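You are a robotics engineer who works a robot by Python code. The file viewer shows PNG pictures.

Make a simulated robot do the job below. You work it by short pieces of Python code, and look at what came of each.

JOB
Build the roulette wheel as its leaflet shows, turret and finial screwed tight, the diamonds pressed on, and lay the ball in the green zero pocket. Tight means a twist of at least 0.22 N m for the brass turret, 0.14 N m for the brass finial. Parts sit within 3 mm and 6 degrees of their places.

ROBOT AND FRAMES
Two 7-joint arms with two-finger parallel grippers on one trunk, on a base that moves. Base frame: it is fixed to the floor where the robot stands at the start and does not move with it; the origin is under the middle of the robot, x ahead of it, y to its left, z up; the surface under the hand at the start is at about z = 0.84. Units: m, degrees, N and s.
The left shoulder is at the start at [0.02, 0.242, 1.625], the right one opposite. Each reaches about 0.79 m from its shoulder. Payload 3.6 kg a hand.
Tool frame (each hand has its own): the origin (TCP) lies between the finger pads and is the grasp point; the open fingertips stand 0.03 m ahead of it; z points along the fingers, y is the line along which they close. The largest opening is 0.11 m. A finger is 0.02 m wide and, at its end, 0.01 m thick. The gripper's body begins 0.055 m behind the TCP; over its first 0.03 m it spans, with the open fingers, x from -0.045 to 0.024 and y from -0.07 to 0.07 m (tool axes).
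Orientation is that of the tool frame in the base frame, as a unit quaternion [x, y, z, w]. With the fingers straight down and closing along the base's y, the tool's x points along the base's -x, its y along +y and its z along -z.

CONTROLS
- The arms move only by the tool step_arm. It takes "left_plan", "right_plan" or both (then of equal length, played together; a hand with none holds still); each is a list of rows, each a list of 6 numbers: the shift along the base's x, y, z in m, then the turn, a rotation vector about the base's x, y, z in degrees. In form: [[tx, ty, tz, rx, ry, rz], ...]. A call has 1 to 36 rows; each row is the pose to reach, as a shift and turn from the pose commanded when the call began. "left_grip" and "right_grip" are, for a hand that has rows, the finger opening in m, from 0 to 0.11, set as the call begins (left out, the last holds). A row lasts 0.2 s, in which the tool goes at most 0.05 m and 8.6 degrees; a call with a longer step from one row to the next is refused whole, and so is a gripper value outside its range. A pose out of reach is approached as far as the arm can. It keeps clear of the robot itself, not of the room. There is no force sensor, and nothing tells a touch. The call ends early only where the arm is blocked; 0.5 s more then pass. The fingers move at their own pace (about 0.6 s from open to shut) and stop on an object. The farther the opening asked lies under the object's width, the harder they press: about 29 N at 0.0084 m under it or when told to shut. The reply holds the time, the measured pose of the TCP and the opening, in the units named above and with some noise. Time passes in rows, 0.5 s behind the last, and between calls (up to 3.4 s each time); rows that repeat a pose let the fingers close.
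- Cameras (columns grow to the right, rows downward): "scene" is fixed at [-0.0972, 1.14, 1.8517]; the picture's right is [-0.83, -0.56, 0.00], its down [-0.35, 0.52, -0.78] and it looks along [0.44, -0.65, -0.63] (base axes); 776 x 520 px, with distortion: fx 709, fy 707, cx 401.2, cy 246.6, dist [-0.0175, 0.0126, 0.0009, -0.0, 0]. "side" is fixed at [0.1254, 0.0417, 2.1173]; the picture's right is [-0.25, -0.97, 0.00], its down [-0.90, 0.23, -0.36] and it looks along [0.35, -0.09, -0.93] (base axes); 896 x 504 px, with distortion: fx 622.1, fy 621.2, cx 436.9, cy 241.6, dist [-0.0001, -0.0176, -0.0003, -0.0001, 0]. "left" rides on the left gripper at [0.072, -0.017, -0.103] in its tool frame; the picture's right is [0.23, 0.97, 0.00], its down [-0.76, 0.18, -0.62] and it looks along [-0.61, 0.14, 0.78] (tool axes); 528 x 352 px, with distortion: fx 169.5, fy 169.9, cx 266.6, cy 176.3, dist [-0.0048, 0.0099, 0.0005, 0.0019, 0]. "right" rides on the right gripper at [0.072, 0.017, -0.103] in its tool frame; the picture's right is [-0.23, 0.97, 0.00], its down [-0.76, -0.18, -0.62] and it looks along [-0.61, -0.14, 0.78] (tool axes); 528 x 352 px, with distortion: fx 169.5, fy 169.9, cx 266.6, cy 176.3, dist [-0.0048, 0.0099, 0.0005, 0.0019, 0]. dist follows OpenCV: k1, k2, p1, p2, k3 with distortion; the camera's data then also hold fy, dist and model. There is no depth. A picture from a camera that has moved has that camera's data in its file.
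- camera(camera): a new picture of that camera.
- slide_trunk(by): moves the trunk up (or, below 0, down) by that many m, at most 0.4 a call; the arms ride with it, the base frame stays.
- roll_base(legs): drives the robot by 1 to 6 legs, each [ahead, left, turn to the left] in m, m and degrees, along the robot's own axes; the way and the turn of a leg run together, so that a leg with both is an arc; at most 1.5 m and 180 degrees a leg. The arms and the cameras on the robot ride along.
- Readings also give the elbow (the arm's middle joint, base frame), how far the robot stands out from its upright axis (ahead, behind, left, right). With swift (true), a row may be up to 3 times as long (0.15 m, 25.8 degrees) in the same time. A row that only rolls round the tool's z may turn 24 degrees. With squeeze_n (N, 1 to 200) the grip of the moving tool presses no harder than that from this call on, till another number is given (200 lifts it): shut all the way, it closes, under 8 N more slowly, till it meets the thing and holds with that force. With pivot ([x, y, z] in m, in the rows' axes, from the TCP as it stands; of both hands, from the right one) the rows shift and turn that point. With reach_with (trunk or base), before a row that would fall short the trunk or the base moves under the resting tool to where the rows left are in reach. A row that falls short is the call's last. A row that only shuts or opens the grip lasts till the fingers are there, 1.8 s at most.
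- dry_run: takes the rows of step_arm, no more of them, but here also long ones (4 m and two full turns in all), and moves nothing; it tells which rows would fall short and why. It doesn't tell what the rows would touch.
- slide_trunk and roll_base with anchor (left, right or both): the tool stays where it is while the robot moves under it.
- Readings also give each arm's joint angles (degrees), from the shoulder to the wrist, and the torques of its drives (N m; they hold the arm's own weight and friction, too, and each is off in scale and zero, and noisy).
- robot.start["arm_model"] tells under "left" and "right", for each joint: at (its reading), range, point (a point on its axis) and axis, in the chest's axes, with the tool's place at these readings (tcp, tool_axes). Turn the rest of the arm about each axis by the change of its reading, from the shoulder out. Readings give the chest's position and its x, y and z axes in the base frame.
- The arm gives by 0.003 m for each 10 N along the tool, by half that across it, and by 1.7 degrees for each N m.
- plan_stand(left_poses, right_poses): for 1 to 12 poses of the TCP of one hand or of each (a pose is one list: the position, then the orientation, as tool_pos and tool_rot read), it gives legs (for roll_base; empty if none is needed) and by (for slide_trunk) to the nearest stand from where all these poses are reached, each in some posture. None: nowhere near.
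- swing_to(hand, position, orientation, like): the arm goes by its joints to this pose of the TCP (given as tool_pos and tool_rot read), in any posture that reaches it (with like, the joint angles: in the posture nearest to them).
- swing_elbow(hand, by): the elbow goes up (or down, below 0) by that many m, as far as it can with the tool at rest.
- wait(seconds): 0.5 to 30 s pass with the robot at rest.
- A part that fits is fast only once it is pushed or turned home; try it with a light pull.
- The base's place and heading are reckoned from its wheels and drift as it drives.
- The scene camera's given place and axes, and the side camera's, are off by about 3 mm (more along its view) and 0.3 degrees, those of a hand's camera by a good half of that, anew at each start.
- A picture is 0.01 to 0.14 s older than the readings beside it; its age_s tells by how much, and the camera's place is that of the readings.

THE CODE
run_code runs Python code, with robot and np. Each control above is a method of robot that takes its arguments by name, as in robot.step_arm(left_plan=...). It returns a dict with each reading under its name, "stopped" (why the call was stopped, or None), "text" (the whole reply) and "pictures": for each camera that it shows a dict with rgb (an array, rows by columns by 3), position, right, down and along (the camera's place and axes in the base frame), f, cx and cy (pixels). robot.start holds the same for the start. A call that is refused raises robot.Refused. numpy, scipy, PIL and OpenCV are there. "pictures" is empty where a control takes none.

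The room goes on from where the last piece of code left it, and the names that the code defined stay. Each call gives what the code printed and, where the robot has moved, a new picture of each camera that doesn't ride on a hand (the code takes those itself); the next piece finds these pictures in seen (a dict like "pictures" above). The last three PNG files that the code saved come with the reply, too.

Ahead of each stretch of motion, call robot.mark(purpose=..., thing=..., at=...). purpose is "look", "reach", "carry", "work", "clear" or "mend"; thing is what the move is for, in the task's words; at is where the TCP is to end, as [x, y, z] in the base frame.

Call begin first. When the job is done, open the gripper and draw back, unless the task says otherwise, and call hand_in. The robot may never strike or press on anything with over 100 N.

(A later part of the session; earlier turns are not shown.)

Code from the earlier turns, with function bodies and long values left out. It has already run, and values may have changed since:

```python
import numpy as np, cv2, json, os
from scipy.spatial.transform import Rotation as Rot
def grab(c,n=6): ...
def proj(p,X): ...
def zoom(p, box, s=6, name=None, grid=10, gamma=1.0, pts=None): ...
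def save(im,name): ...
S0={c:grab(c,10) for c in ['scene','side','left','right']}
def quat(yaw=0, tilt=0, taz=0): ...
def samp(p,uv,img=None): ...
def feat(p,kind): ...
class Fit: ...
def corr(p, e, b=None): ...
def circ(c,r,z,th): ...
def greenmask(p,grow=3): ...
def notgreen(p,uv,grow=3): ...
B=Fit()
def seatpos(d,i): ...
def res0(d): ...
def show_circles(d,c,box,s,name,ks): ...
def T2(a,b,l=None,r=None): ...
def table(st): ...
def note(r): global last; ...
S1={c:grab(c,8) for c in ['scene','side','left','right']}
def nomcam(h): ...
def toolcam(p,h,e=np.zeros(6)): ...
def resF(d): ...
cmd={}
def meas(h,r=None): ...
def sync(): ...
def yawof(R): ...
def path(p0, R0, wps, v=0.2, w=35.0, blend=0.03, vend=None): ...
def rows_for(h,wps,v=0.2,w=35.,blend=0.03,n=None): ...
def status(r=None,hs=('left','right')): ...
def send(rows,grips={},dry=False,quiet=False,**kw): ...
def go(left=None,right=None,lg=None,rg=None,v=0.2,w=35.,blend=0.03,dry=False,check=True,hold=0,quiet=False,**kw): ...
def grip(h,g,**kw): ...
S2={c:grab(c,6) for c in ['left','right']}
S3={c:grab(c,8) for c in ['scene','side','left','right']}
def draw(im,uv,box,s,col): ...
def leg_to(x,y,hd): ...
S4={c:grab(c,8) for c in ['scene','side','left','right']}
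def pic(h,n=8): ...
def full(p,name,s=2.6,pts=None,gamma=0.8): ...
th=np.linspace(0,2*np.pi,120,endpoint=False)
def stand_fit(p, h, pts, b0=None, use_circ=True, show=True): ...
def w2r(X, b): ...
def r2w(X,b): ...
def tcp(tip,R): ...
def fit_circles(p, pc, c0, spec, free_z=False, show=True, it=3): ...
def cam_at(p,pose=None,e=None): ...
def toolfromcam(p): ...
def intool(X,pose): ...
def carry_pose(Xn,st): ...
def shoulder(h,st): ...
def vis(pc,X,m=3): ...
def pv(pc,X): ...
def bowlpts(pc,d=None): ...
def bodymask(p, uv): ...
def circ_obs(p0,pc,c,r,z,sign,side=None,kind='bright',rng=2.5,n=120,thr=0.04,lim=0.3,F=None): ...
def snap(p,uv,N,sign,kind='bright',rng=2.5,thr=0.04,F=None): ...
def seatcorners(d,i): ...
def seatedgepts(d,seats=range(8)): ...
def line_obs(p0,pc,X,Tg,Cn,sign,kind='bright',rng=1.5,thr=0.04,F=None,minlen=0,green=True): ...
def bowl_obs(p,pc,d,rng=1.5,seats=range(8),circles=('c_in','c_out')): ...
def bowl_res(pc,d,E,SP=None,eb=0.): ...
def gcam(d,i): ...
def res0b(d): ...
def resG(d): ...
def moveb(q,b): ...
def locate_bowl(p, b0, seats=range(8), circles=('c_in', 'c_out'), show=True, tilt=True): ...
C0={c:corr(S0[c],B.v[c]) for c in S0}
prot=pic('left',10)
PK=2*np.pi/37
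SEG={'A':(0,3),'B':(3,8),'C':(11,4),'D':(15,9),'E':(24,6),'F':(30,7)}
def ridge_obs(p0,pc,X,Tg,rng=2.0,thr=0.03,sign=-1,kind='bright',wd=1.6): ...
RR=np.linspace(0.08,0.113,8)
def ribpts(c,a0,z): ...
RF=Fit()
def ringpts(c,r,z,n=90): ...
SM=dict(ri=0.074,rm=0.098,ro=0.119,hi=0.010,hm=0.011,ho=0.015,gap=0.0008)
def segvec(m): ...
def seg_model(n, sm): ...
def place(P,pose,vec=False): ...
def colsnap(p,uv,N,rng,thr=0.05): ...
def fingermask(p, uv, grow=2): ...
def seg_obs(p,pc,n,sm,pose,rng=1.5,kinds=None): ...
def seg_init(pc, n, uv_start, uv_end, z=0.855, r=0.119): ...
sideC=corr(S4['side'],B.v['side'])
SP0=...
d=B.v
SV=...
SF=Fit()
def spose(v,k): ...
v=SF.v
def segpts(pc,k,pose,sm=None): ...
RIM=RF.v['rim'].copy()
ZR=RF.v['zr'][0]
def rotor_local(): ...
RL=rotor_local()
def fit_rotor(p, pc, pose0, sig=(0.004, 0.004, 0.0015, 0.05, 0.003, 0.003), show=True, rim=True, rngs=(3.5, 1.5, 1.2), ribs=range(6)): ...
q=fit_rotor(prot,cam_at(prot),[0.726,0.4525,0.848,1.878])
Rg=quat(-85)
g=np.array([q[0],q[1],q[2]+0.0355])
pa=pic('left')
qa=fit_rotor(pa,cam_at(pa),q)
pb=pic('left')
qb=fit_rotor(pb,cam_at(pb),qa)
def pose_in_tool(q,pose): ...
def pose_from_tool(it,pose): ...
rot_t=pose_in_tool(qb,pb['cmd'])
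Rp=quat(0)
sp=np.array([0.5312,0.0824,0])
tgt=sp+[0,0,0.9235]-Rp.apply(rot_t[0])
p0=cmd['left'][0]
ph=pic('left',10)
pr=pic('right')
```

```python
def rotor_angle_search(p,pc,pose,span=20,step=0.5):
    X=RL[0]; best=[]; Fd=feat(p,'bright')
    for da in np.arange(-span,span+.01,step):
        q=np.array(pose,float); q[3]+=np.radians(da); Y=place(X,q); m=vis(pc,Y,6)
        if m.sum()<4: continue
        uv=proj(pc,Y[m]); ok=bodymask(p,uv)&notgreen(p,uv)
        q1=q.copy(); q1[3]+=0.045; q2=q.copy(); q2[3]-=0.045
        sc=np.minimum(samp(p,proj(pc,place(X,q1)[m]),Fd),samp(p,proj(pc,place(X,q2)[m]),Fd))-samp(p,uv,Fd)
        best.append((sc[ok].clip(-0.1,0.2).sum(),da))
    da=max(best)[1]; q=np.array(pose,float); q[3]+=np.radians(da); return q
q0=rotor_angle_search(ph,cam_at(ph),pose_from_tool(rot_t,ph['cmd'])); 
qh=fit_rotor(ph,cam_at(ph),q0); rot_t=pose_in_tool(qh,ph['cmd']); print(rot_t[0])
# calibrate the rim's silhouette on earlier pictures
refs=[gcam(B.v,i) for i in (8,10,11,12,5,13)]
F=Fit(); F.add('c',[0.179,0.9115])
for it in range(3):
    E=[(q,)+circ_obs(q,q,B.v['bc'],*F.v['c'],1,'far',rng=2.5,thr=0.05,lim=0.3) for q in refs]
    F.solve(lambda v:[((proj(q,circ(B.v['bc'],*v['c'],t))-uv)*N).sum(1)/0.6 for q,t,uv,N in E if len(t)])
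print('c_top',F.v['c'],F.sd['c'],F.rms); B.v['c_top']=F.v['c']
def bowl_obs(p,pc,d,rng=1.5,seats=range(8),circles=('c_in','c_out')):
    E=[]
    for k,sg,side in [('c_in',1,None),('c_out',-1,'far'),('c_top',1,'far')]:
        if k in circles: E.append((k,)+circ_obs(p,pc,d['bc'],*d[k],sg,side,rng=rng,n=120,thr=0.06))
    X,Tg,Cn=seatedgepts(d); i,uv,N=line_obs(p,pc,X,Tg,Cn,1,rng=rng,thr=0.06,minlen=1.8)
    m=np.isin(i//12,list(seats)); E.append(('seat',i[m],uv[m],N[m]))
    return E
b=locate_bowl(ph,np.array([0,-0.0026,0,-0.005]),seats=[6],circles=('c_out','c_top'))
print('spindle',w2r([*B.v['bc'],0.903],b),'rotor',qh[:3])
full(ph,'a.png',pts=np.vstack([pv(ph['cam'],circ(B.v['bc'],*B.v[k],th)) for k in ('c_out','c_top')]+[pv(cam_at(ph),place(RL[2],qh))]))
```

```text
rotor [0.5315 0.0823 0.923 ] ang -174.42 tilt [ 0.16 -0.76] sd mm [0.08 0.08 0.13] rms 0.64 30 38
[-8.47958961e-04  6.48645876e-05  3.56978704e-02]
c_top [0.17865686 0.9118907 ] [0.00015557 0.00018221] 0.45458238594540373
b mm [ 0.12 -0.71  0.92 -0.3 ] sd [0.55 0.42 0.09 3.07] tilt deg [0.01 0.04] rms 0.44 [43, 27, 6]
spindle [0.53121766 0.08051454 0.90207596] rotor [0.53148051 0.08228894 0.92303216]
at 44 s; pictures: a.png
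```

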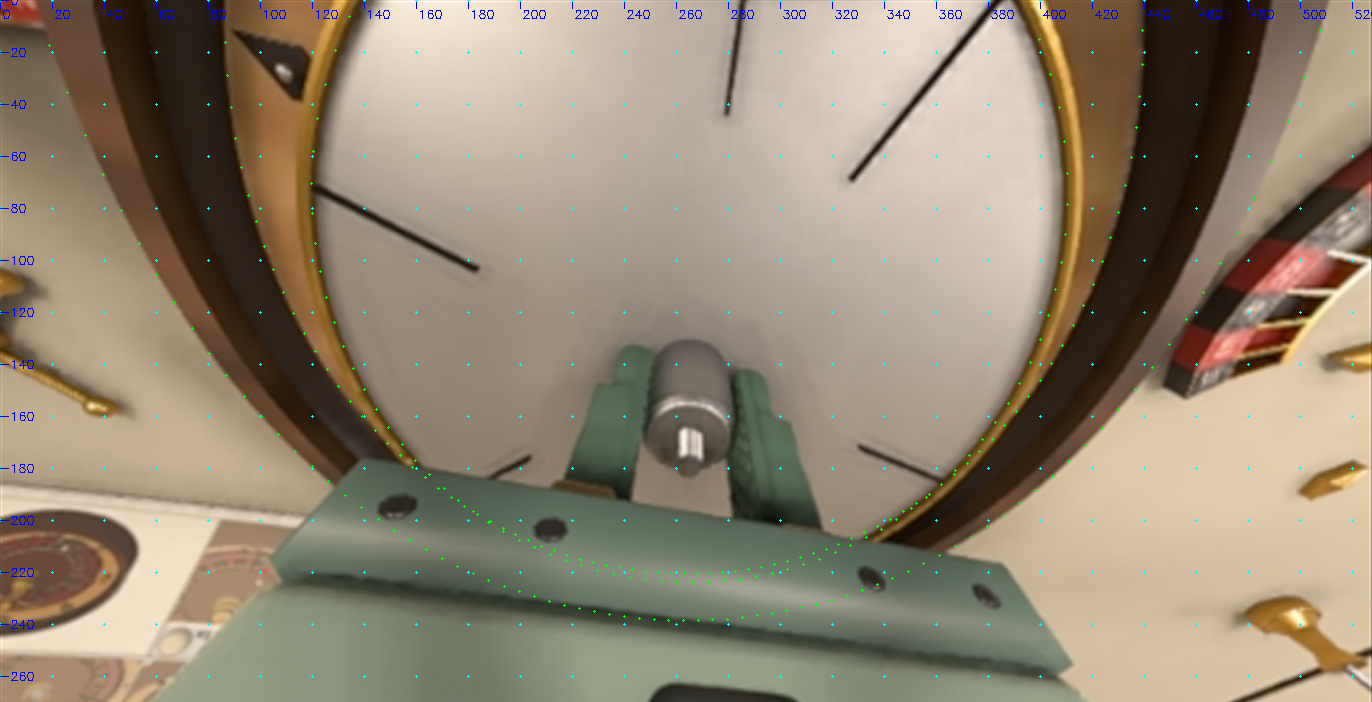

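```python
print('cam-implied err',((toolfromcam(ph)[0]-cmd['left'][0])*1000).round(2))
br=locate_bowl(pr,B.v['bM']+[-0.001,0.0005,-0.001,0],seats=[7],circles=('c_in','c_out','c_top'))
qw=np.array([*r2w(qh[:3],b),qh[3],qh[4],qh[5]])
print('world by left',qw[:3])
q2=fit_rotor(pr,pr['cam'],qw,sig=(0.003,0.003,0.001,0.01,0.003,0.003))
ps=grab('side',8); q3=fit_rotor(ps,corr(ps,B.v['side']),qw,sig=(0.003,0.003,0.0007,0.01,0.003,0.003),rngs=(1.5,1.2))
print(B.v['bc'])
```

```text
cam-implied err [-0.88  0.73  1.24]
b mm [ 0.97 -0.07  0.31 -2.64] sd [0.54 0.66 1.11 3.26] tilt deg [0.01 0.03] rms 0.39 [28, 11, 10, 12]
world by left [0.53160181 0.081578   0.9239562 ]
rotor [0.5329 0.0824 0.9242] ang -175.80 tilt [ 0.05 -0.79] sd mm [0.66 0.86 0.88] rms 0.81 7 18
rotor [0.5321 0.0806 0.9246] ang -174.61 tilt [ 0.22 -0.9 ] sd mm [0.27 0.25 0.68] rms 0.77 23 26
[0.53133843 0.07980368]
at 44 s; pictures: none, as the robot has not moved
```

```python
Rp=Rot.from_euler('y',0.6,degrees=True)*quat(0); c=np.array([0.5308,0.0805,0])
go(left=[(c+[0,0,0.914]-Rp.apply(rot_t[0]),Rp),(c+[0,0,0.899]-Rp.apply(rot_t[0]),Rp)],v=0.025,blend=0.003)
p=pic('left'); b=locate_bowl(p,b,seats=[6,3],circles=('c_out','c_top')); q=fit_rotor(p,cam_at(p),pose_from_tool(rot_t,p['cmd']))
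print('spindle',w2r([*B.v['bc'],0.903],b),'rotor world',r2w(q[:3],b))
```

```text
left pos [0.5308 0.0806 0.9347] yaw -0.0 err mm [ 0.5  0.2 -0. ] deg [ 0.34 -0.03 -0.  ] w 0.0277 
   q [55.1, 10.5, -77.3, 97.1, 94.7, -121.6, 124.1] elbow [0.4701, 0.3612, 1.1021] 
   tq [13.77, -5.67, 7.75, 5.15, -0.17, 0.5, 0.16]
t 45.8 stopped None ["left joints allow a turn about the tool's z of: [290.0, -50.0]"] chest [0.1894, 0.103, 1.2963]
b mm [ 1.15 -1.23  0.24 -3.42] sd [0.19 0.31 0.07 1.15] tilt deg [0.24 0.17] rms 0.46 [40, 19, 24]
rotor [0.5307 0.0806 0.8991] ang -174.47 tilt [ 0.14 -0.23] sd mm [0.08 0.08 0.12] rms 0.41 30 40
spindle [0.53018212 0.08101806 0.90276302] rotor world [0.53182899 0.07936014 0.89935388]
at 46 s; pictures: scene, side
```

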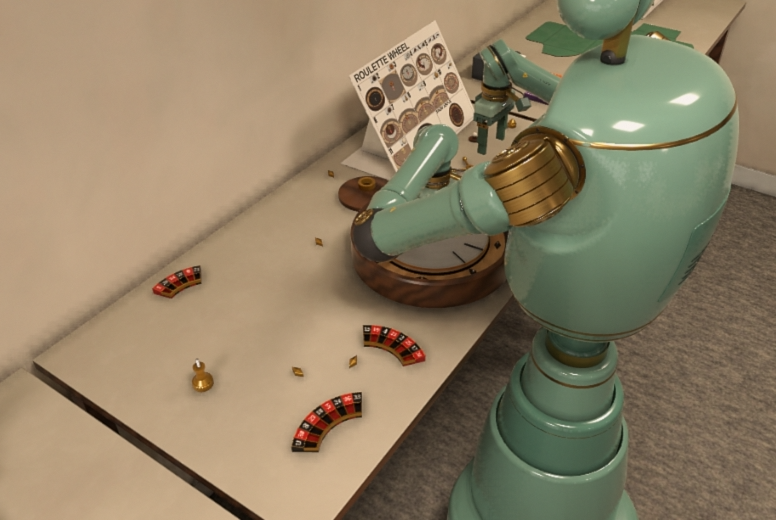

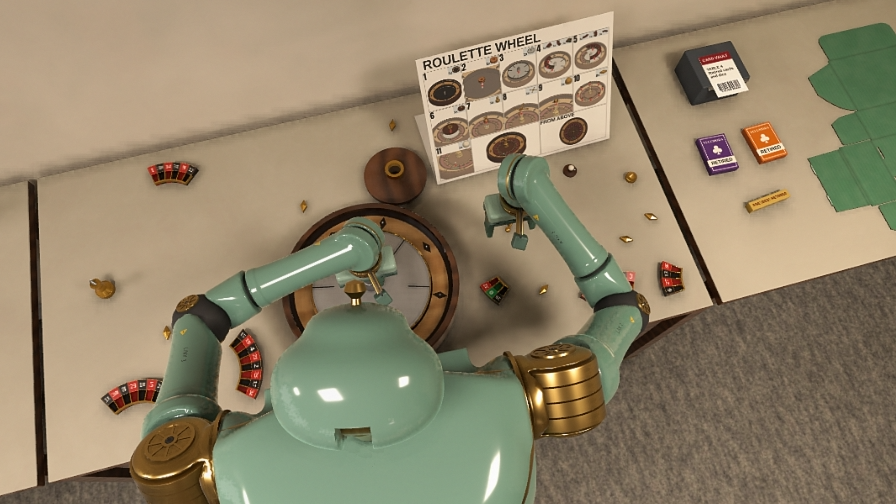

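```python
c=np.array([0.5305,0.0808,0])
go(left=[(c+[0,0,0.872]-Rp.apply(rot_t[0]),Rp)],v=0.025)
p=pic('left'); b=locate_bowl(p,b,seats=[6,3,2,7],circles=('c_out','c_top')); q=fit_rotor(p,cam_at(p),pose_from_tool(rot_t,p['cmd'])+[0,0,0.002,0,0,0])
print('rotor world',r2w(q[:3],b)); full(p,'a.png')
```

```text
left pos [0.5295 0.0798 0.9082] yaw -0.0 err mm [-0.5 -0.9  0.5] deg [ 0.23 -0.03 -0.  ] w 0.0277 
   q [52.0, 10.2, -77.4, 94.1, 89.1, -117.7, 119.6] elbow [0.4558, 0.3583, 1.092] 
   tq [12.37, -6.25, 6.77, 4.83, -0.09, 0.74, 0.12]
t 47.6 stopped None ["left joints allow a turn about the tool's z of: [290.0, -50.0]"] chest [0.1893, 0.1031, 1.2964]
b mm [ 1.6  -1.35  0.61 -2.72] sd [0.15 0.26 0.06 1.1 ] tilt deg [0.03 0.28] rms 0.72 [33, 18, 23]
rotor [0.5304 0.0809 0.8719] ang -174.50 tilt [ 0.1  -0.14] sd mm [0.08 0.08 0.13] rms 0.33 30 37
rotor world [0.53199556 0.07952789 0.87254845]
at 48 s; pictures: scene, side, a.png
```

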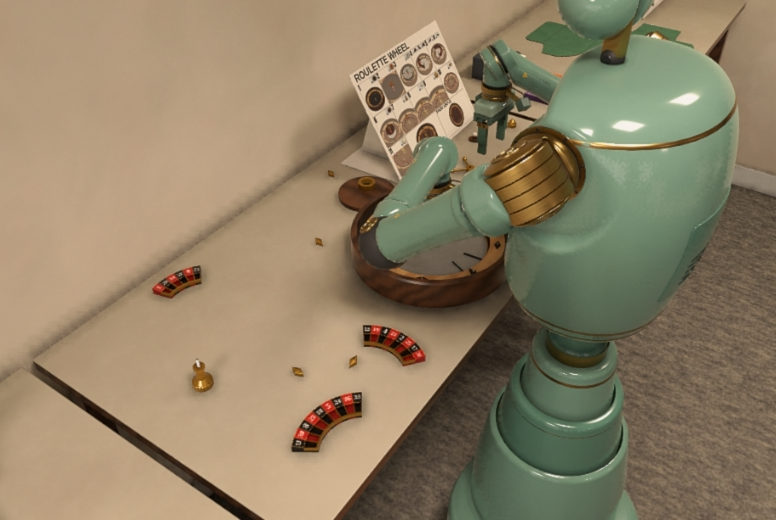

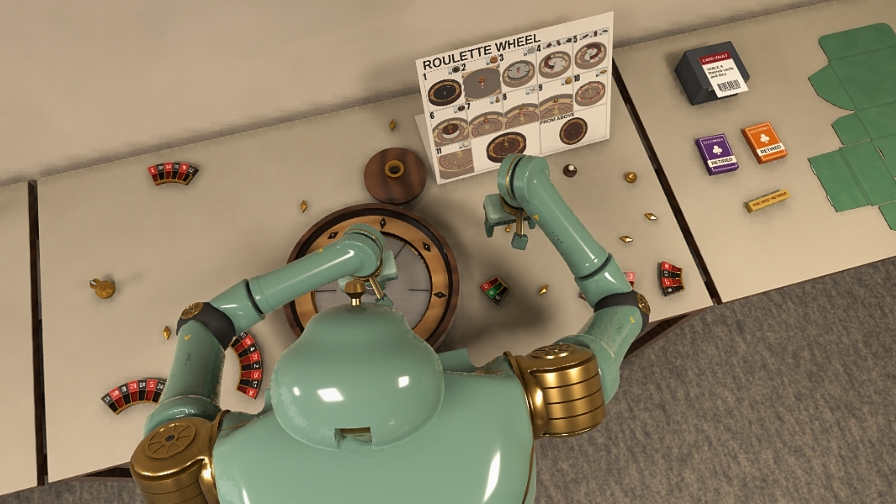

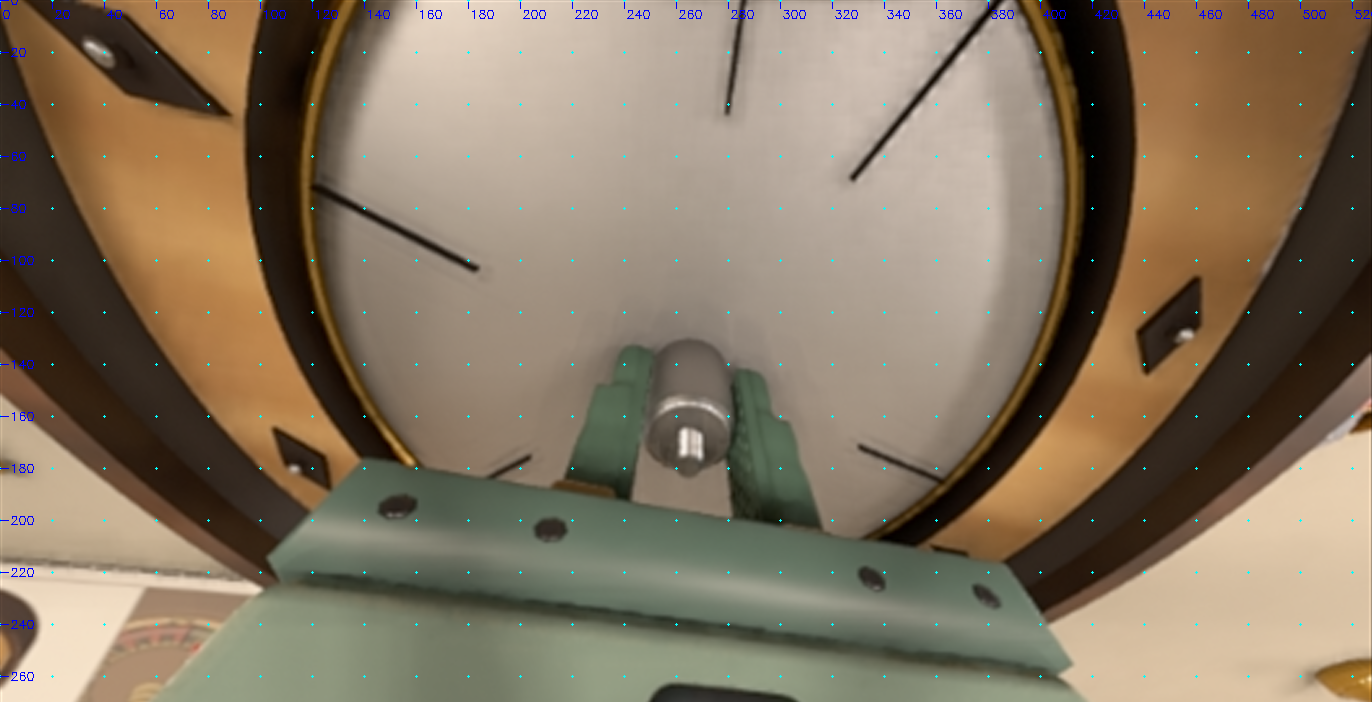

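```python
go(left=[(cmd['left'][0]+[0,0,-0.0035],None)],v=0.02)
p=pic('left'); b=locate_bowl(p,b+[0,0,0.002,0],seats=[6,3,7],circles=('c_in','c_out')); q=fit_rotor(p,cam_at(p),pose_from_tool(rot_t,p['cmd']))
print('rotor world',r2w(q[:3],b))
```

```text
left pos [0.5295 0.0799 0.9082] yaw -0.0 err mm [-0.5 -0.8  4. ] deg [ 0.   -0.03  0.  ] w 0.0277 
   q [52.0, 10.2, -77.3, 93.9, 89.0, -117.5, 119.2] elbow [0.4623, 0.3609, 1.0921] 
   tq [10.84, -4.47, 5.28, 2.75, -0.41, 0.55, 0.14]
t 48.5 stopped None ["left joints allow a turn about the tool's z of: [290.0, -50.0]"] chest [0.1893, 0.1038, 1.2957]
b mm [ 1.6  -1.37  4.3  -2.97] sd [0.14 0.18 0.07 1.08] tilt deg [-0.02  0.05] rms 0.45 [45, 33, 23]
rotor [0.5304 0.0809 0.8684] ang -174.51 tilt [ 0.09 -0.13] sd mm [0.08 0.08 0.13] rms 0.27 30 37
rotor world [0.53198389 0.07950666 0.87271572]
at 49 s; pictures: scene, side
```

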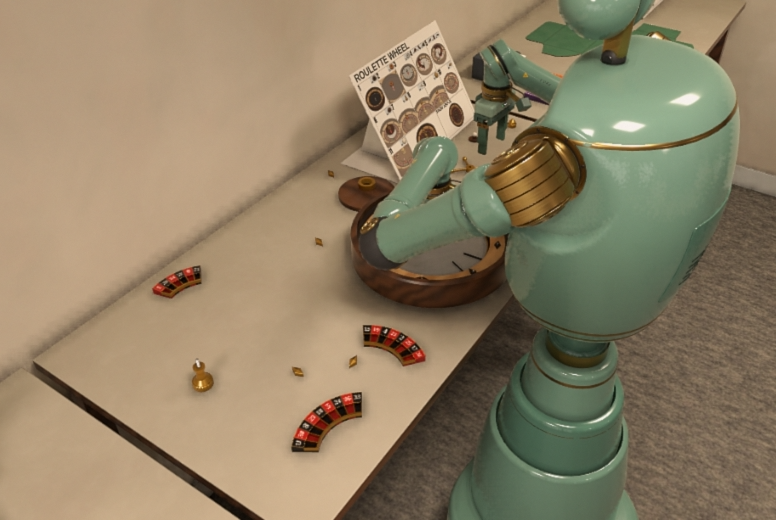

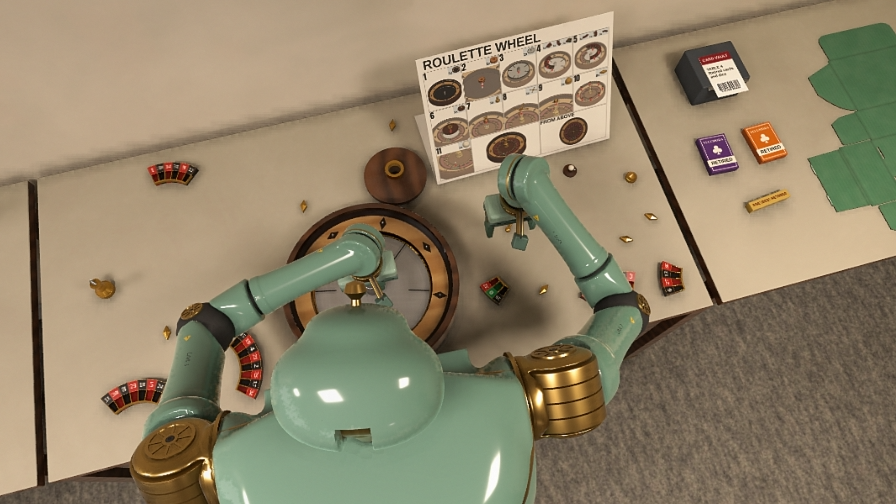

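```python
ROT=np.array([*B.v['bc'],0.8727,q[3]+b[3]]); print(np.degrees(ROT[3]))
SMv=SF.v['sm'].copy(); SW={k:spose(SF.v,k) for k in SP0}
TAU=10.
def seg_grasp(pose,n,s,yaw_ref=0,ov=0.004,tau=None):
    tau=np.radians(TAU if tau is None else tau); ri,rm,ro,hi,hm,ho,gap=SMv
    phi=pose[3]-n*PK/2; er=np.array([np.cos(phi),np.sin(phi),0])
    Po=np.array([ro,ho])+ov*np.array([np.sin(tau),-np.cos(tau)]); r_i=np.sqrt(ri**2-0.0095**2); Pi=np.array([r_i,Po[1]-(Po[0]-r_i)*np.tan(tau)])
    m=(Po+Pi)/2; tip=np.array(pose[:3])+er*m[0]+[0,0,m[1]]
    R=quat(np.degrees(phi)-90*s,np.degrees(tau),np.degrees(phi))
    return tcp(tip,R),R
def w2r_pose(q,b): return np.array([*w2r(q[:3],b),q[3]-b[3],*q[4:]])
def r2w_pose(q,b): return np.array([*r2w(q[:3],b),q[3]+b[3],*q[4:]])
BC={'left':np.array([0.0015,-0.0012,0,-0.003]),'right':np.array([0.001,0,0,-0.003])}
gA,RA=seg_grasp(w2r_pose(SW['A'],BC['right']),3,1); gB,RB=seg_grasp(w2r_pose(SW['B'],BC['left']),8,-1)
print(gA,yawof(RA),gB,yawof(RB))
robot.mark(purpose='clear',thing='rotor',at=[0.53,0.081,0.98])
p0=cmd['left'][0]
send({'left':[[0,0,0.0035,0,0,0],[0,0,0.0035,0,0,0]]},{'left':0.056},quiet=True)
robot.mark(purpose='reach',thing='pocket segments',at=list(gA))
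go(left=[([p0[0],p0[1],0.985],quat(0)),([gB[0]+0.01,gB[1]-0.03,0.985],RB),(gB+[0,0,0.035],RB)],right=[(gA+[0.01,0,0.09],RA),(gA+[0,0,0.035],RA)],blend=0.035,rg=0.056)
pA=pic('right'); pB=pic('left')
full(pA,'a.png',pts=segpts(cam_at(pA),'A',w2r_pose(SW['A'],BC['right']))); full(pB,'b.png',pts=segpts(cam_at(pB),'B',w2r_pose(SW['B'],BC['left'])))
```

```text
-174.6755858953067
[ 0.47273505 -0.17655989  0.87763616] 28.74816950909665 [0.44524889 0.35973569 0.87763616] 0.5102971175588921
left pos [0.4447 0.3584 0.9116] yaw 0.3 err mm [-0.5 -1.3 -1. ] deg [ 0.13  0.03 -0.17] w 0.0553 
   q [23.6, 69.7, -57.4, 131.7, 79.4, -82.6, 84.7] elbow [0.2924, 0.6273, 1.175] 
   tq [5.09, 7.18, 4.59, 3.62, 0.04, 0.15, 0.18]
right pos [ 0.4722 -0.1758  0.9136] yaw 28.8 err mm [-0.5  0.8  1. ] deg [0.05 0.05 0.08] w 0.0558 
   q [4.3, 28.2, -9.1, 119.2, 160.2, 148.7, 114.1] elbow [0.2233, -0.2834, 1.0188] 
   tq [6.96, 2.78, 2.11, 4.39, 0.13, 0.1, -0.05]
t 52.0 stopped None ["left joints allow a turn about the tool's z of: [250.0, -90.0]", "right joints allow a turn about the tool's z of: [80.0, -290.0]"] chest [0.1898, 0.1027, 1.2951]
at 52 s; pictures: scene, side, a.png, b.png
```

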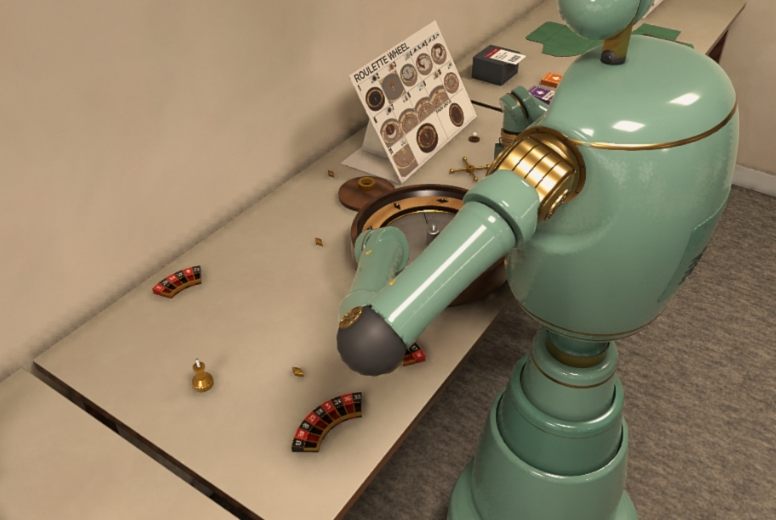

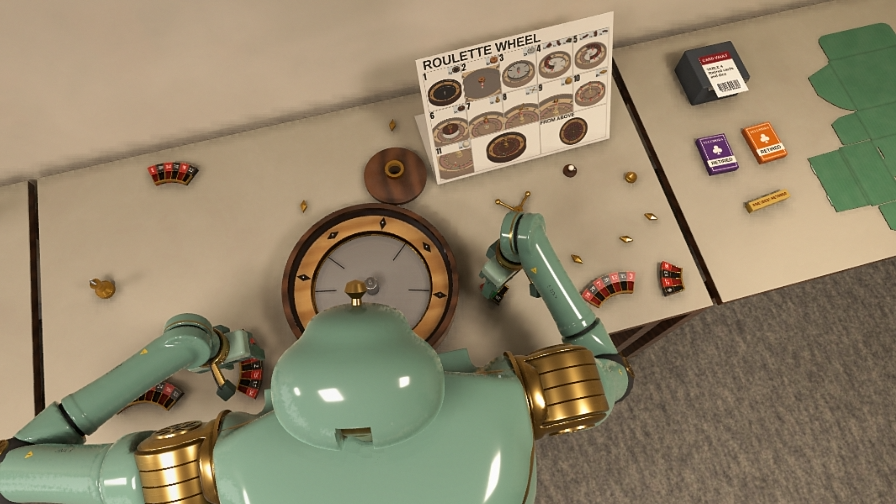

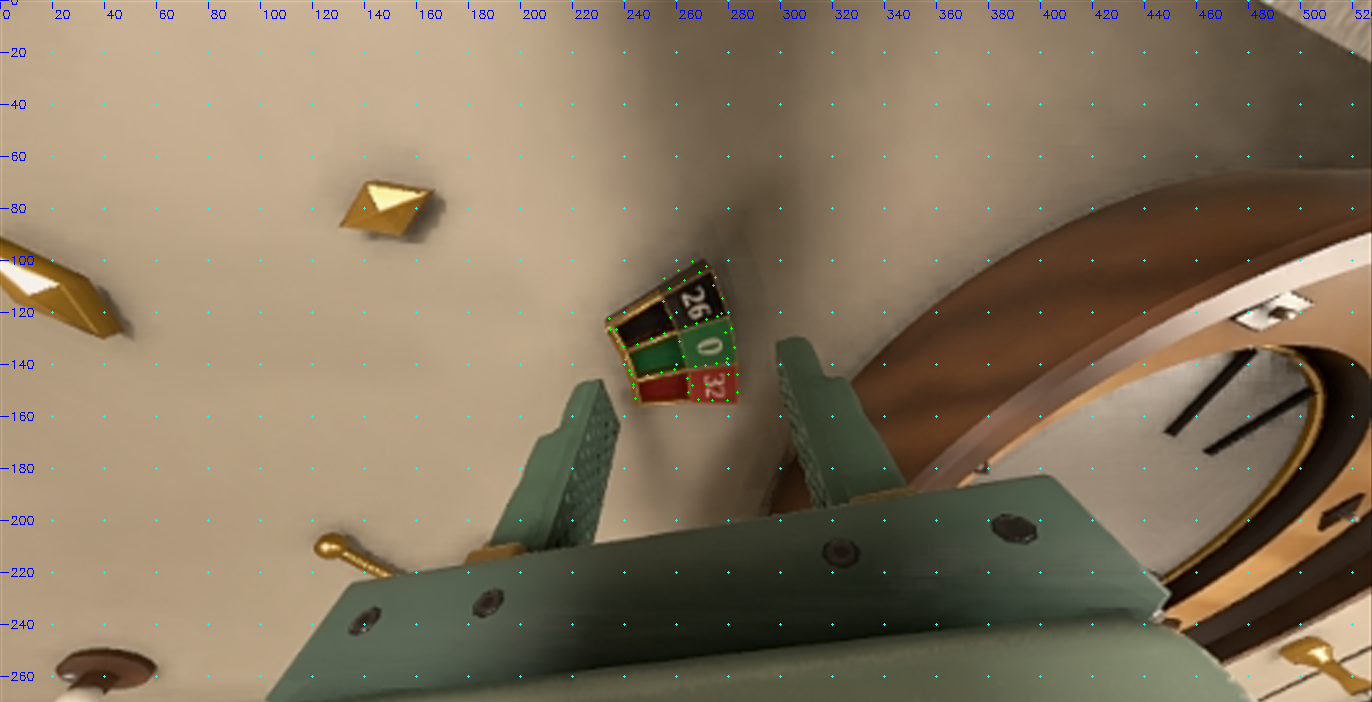

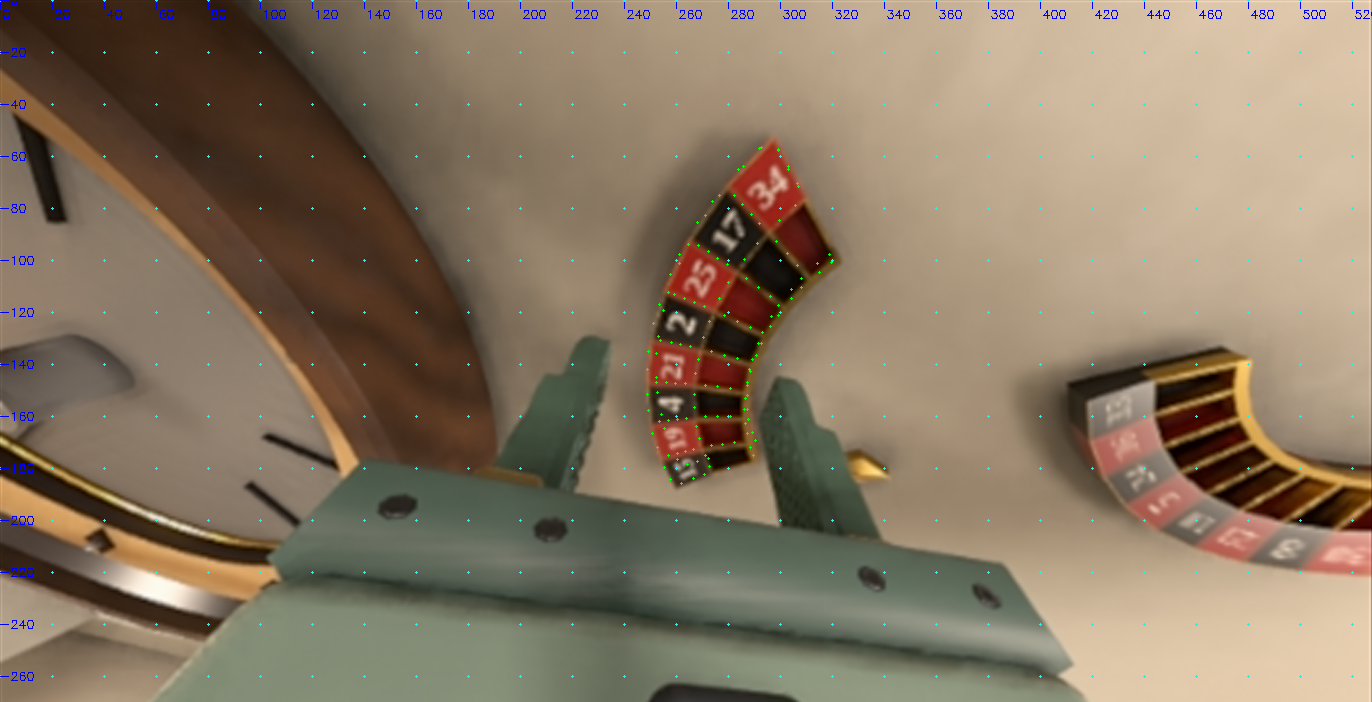

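```python
SV2=SV+[('pA',pA,corr(pA,B.v['right'],B.v['bM']),'A'),('pB',pB,corr(pB,B.v['left'],B.v['bM']),'BD'),('pa',pa,corr(pa,B.v['left'],B.v['bM']),'E')]
for n in ['pA','pB','pa']: SF.add('v'+n,np.zeros(6),[0.0006]*3+[0.0008]*3)
for it in range(3):
    v=SF.v; E=[(n,pc,k,seg_obs(p_,corr(pc,v['v'+n]),SEG[k][1],v['sm'],spose(v,k),rng=[1.5,1.2,1.0][it])) for n,p_,pc,ks in SV2 for k in ks]
    def res(v):
        X={k:place(seg_model(SEG[k][1],v['sm'])[0],spose(v,k)) for k in SP0}; cams={n:corr(pc,v['v'+n]) for n,_,pc,_ in SV2}
        return [((proj(cams[n],X[k][i])-uv)*N).sum(1)/(0.3 if n[0]=='p' else 0.5) for n,pc,k,(i,uv,N) in E if len(i)]
    SF.solve(res,nfev=6)
v=SF.v; print(v['sm'].round(4),v['zt'],SF.rms)
SMv=v['sm'].copy(); SW={k:spose(v,k) for k in SP0}; ZT=v['zt'][0]
def fit_seg(p,pc,k,pose0,sig=(0.003,0.003,0.001,0.04,1e-4,1e-4),rngs=(3,1.5,1.2),show=True,kinds=None):
    n=SEG[k][1]; P=seg_model(n,SMv)[0]; m=np.array([0.096*np.cos(n*PK/2),-0.096*np.sin(n*PK/2),0.012])
    q0=np.r_[pose0,[0,0][:6-len(pose0)]]; F=Fit(); F.add('p',np.r_[place(m,q0),q0[3:]],sig)
    def pose(v): x=v['p']; return np.r_[x[:3]-place(m,x,True),x[3:]]
    for rg in rngs:
        i,uv,N=seg_obs(p,pc,n,SMv,pose(F.v),rng=rg,kinds=kinds)
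        F.solve(lambda v:[((proj(pc,place(P[i],pose(v)))-uv)*N).sum(1)/0.35])
    q=pose(F.v)
    if show: print(k,'mid',F.v['p'][:3].round(4),'ang %.2f'%np.degrees(q[3]),'tilt',np.degrees(q[4:]).round(2),'sd',(F.sd['p'][:3]*1000).round(2),np.degrees(F.sd['p'][3:]).round(2),'rms %.2f'%F.rms,len(i))
    return q
qA=fit_seg(pA,cam_at(pA),'A',w2r_pose(SW['A'],BC['right'])); qB=fit_seg(pB,cam_at(pB),'B',w2r_pose(SW['B'],BC['left']))
print(qA[2],qB[2])
for h,p_ in [('right',pA),('left',pB)]: print(h,((toolfromcam(p_)[0]-cmd[h][0])*1000).round(1))
save(np.hstack([zoom(pA,(215,85,305,175),8,grid=0,gamma=0.6,pts=segpts(cam_at(pA),'A',qA,SMv)),zoom(pB,(235,45,335,195),4.8,grid=0,gamma=0.6,pts=segpts(cam_at(pB),'B',qB,SMv))]),'a.png')
zoom(pA,(420,100,528,220),10,'b.png',gamma=0.7)
```

```text
[0.0737 0.0972 0.1174 0.0117 0.0118 0.0156 0.0015] [0.8392086] 0.7328343788712222
A mid [ 0.4718 -0.1717  0.8503] ang 133.27 tilt [ 0. -0.] sd [0.22 0.16 0.54] [0.33 0.01 0.01] rms 0.73 31
B mid [0.4463 0.356  0.8519] ang -50.43 tilt [ 0. -0.] sd [0.11 0.06 0.26] [0.09 0.01 0.01] rms 1.02 94
0.8383344359191587 0.8398509414570642
right [-1.8  1.  -0.7]
left [-0.5 -3.1  0.1]
at 52 s; pictures: a.png, b.png
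```

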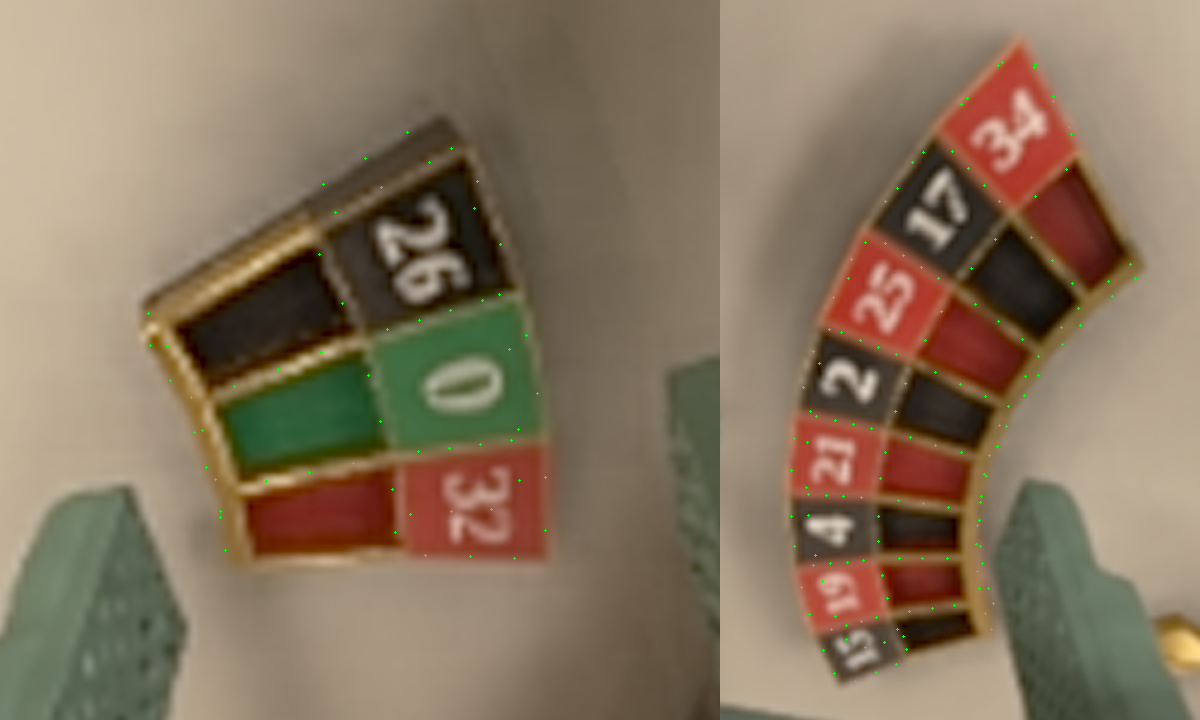

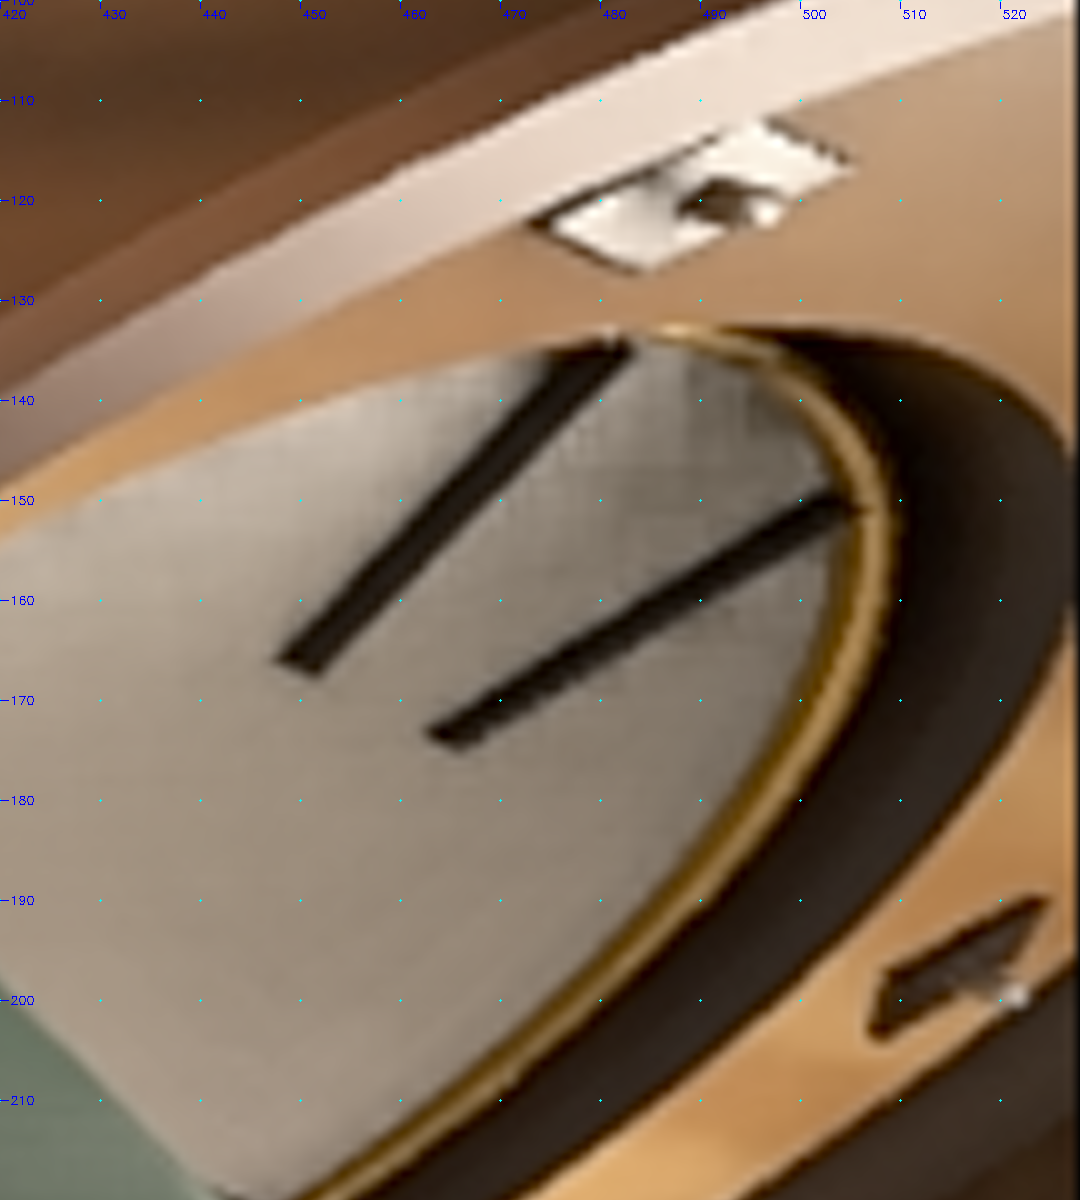

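```python
qA[2]=0.8388; qB[2]=0.8395
gA,RA=seg_grasp(qA,3,1,ov=0.0045); gB,RB=seg_grasp(qB,8,-1,ov=0.0045)
go(left=[(gB,RB)],right=[(gA,RA)],v=0.06)
pA=pic('right'); pB=pic('left')
qA2=fit_seg(pA,cam_at(pA),'A',qA); qB2=fit_seg(pB,cam_at(pB),'B',qB)
for h,q_,n,s in [('right',qA2,3,1),('left',qB2,8,-1)]:
    g_,R_=seg_grasp(q_,n,s,ov=0.0045); print(h,'want-cmd mm',((g_-cmd[h][0])*1000).round(1),'yaw',round(yawof(R_)-yawof(cmd[h][1]),2))
save(np.hstack([zoom(pA,(205,95,325,195),6,grid=0,gamma=0.6,pts=segpts(cam_at(pA),'A',qA2,SMv)),zoom(pB,(205,50,345,200),4,grid=0,gamma=0.6,pts=segpts(cam_at(pB),'B',qB2,SMv))]),'a.png')
```

```text
left pos [0.4449 0.3612 0.8761] yaw 0.8 err mm [-1.4 -0.4 -0.2] deg [ 0.02 -0.27  0.18] w 0.0553 
   q [20.4, 67.2, -58.5, 126.1, 74.0, -77.5, 80.8] elbow [0.2903, 0.6215, 1.1588] 
   tq [4.27, 6.42, 3.5, 3.08, 0.27, 0.16, 0.23]
right pos [ 0.4746 -0.1756  0.8761] yaw 28.8 err mm [0.2 0.9 0.5] deg [0.05 0.05 0.15] w 0.0559 
   q [1.7, 20.4, -5.4, 113.7, 154.3, 144.2, 108.1] elbow [0.2115, -0.2451, 1.0001] 
   tq [5.1, 2.82, 0.98, 4.67, 0.06, 0.15, 0.05]
t 53.3 stopped None ["left joints allow a turn about the tool's z of: [250.0, -90.0]", "right joints allow a turn about the tool's z of: [100.0, -290.0]"] chest [0.1896, 0.1027, 1.2949]
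A mid [ 0.4709 -0.1715  0.8502] ang 133.56 tilt [ 0. -0.] sd [0.21 0.19 0.47] [0.31 0.01 0.01] rms 0.64 26
B mid [0.4465 0.3549 0.8511] ang -50.72 tilt [ 0. -0.] sd [0.09 0.06 0.19] [0.08 0.01 0.01] rms 1.06 87
right want-cmd mm [-0.9  0.1 -0.6] yaw 0.3
left want-cmd mm [ 0.2 -1.1 -0.4] yaw -0.29
at 53 s; pictures: scene, side, a.png
```

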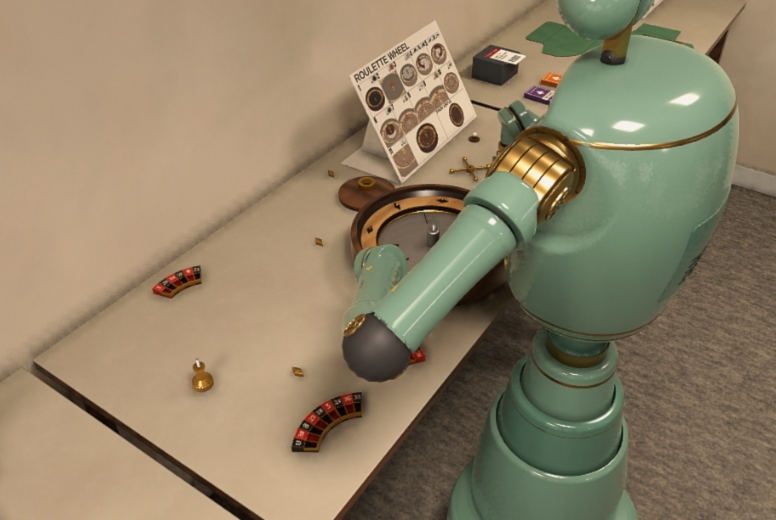

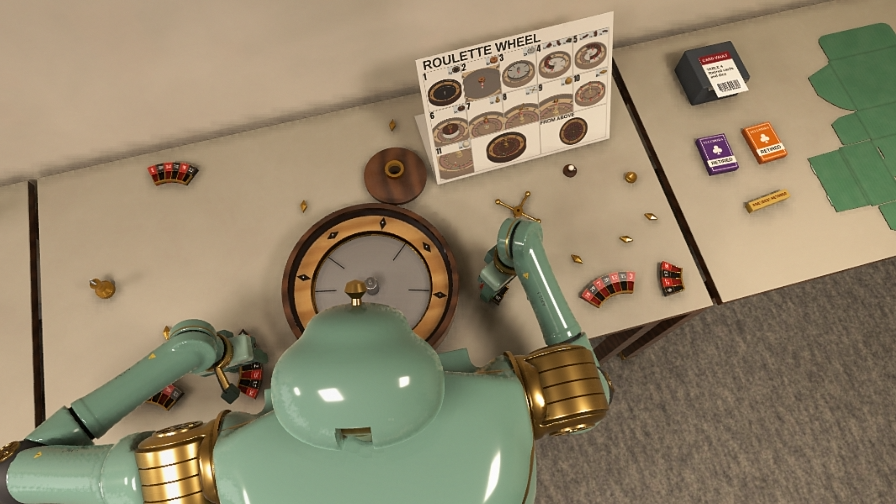

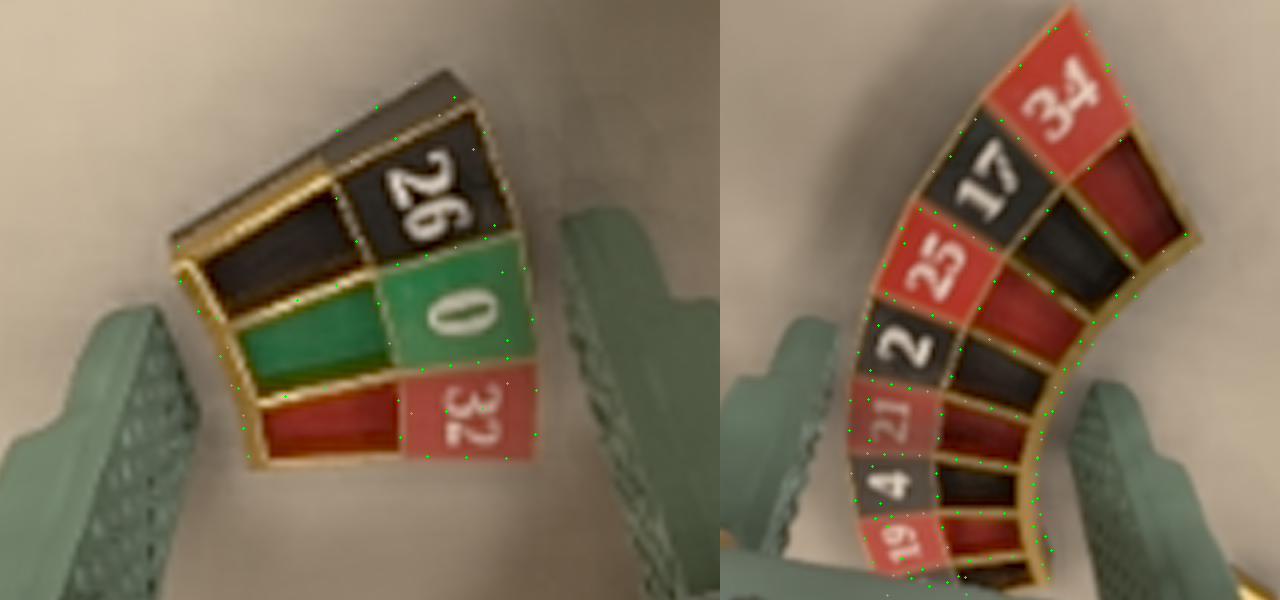

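```python
robot.mark(purpose='reach',thing='green pocket segment',at=list(cmd['right'][0]))
grip('right',0.0,squeeze_n=12)
pA=pic('right'); SIG6=(0.002,0.002,0.002,0.03,0.05,0.05)
qA3=fit_seg(pA,cam_at(pA),'A',qA2,sig=SIG6)
zoom(pA,(205,95,325,195),8,'a.png',grid=0,gamma=0.6,pts=segpts(cam_at(pA),'A',qA3,SMv))
ps=grab('side',6); qs=fit_rotor(ps,corr(ps,B.v['side']),ROT,sig=(0.001,0.001,0.0007,0.02,0.001,0.001),rngs=(2,1.2),rim=False)
```

```text
right pos [ 0.4745 -0.1752  0.8751] yaw 28.4 err mm [ 0.1  1.3 -0.5] deg [-0.05 -0.05 -0.32] w 0.0464 
   q [1.6, 20.2, -5.3, 113.8, 154.0, 144.1, 108.4] elbow [0.2115, -0.2458, 0.9972] 
   tq [5.92, 1.85, 1.48, 5.13, 0.26, 0.12, 0.02]
t 54.0 stopped None ["right joints allow a turn about the tool's z of: [100.0, -290.0]"] chest [0.1897, 0.1026, 1.2948]
A mid [ 0.4711 -0.1719  0.8508] ang 133.17 tilt [ 0.24 -0.84] sd [0.24 0.19 0.48] [0.29 1.33 1.07] rms 0.62 28
rotor [0.5317 0.0796 0.8727] ang -174.77 tilt [0. 0.] sd mm [0.26 0.28 0.68] rms 0.21 32 0
at 54 s; pictures: scene, side, a.png
```

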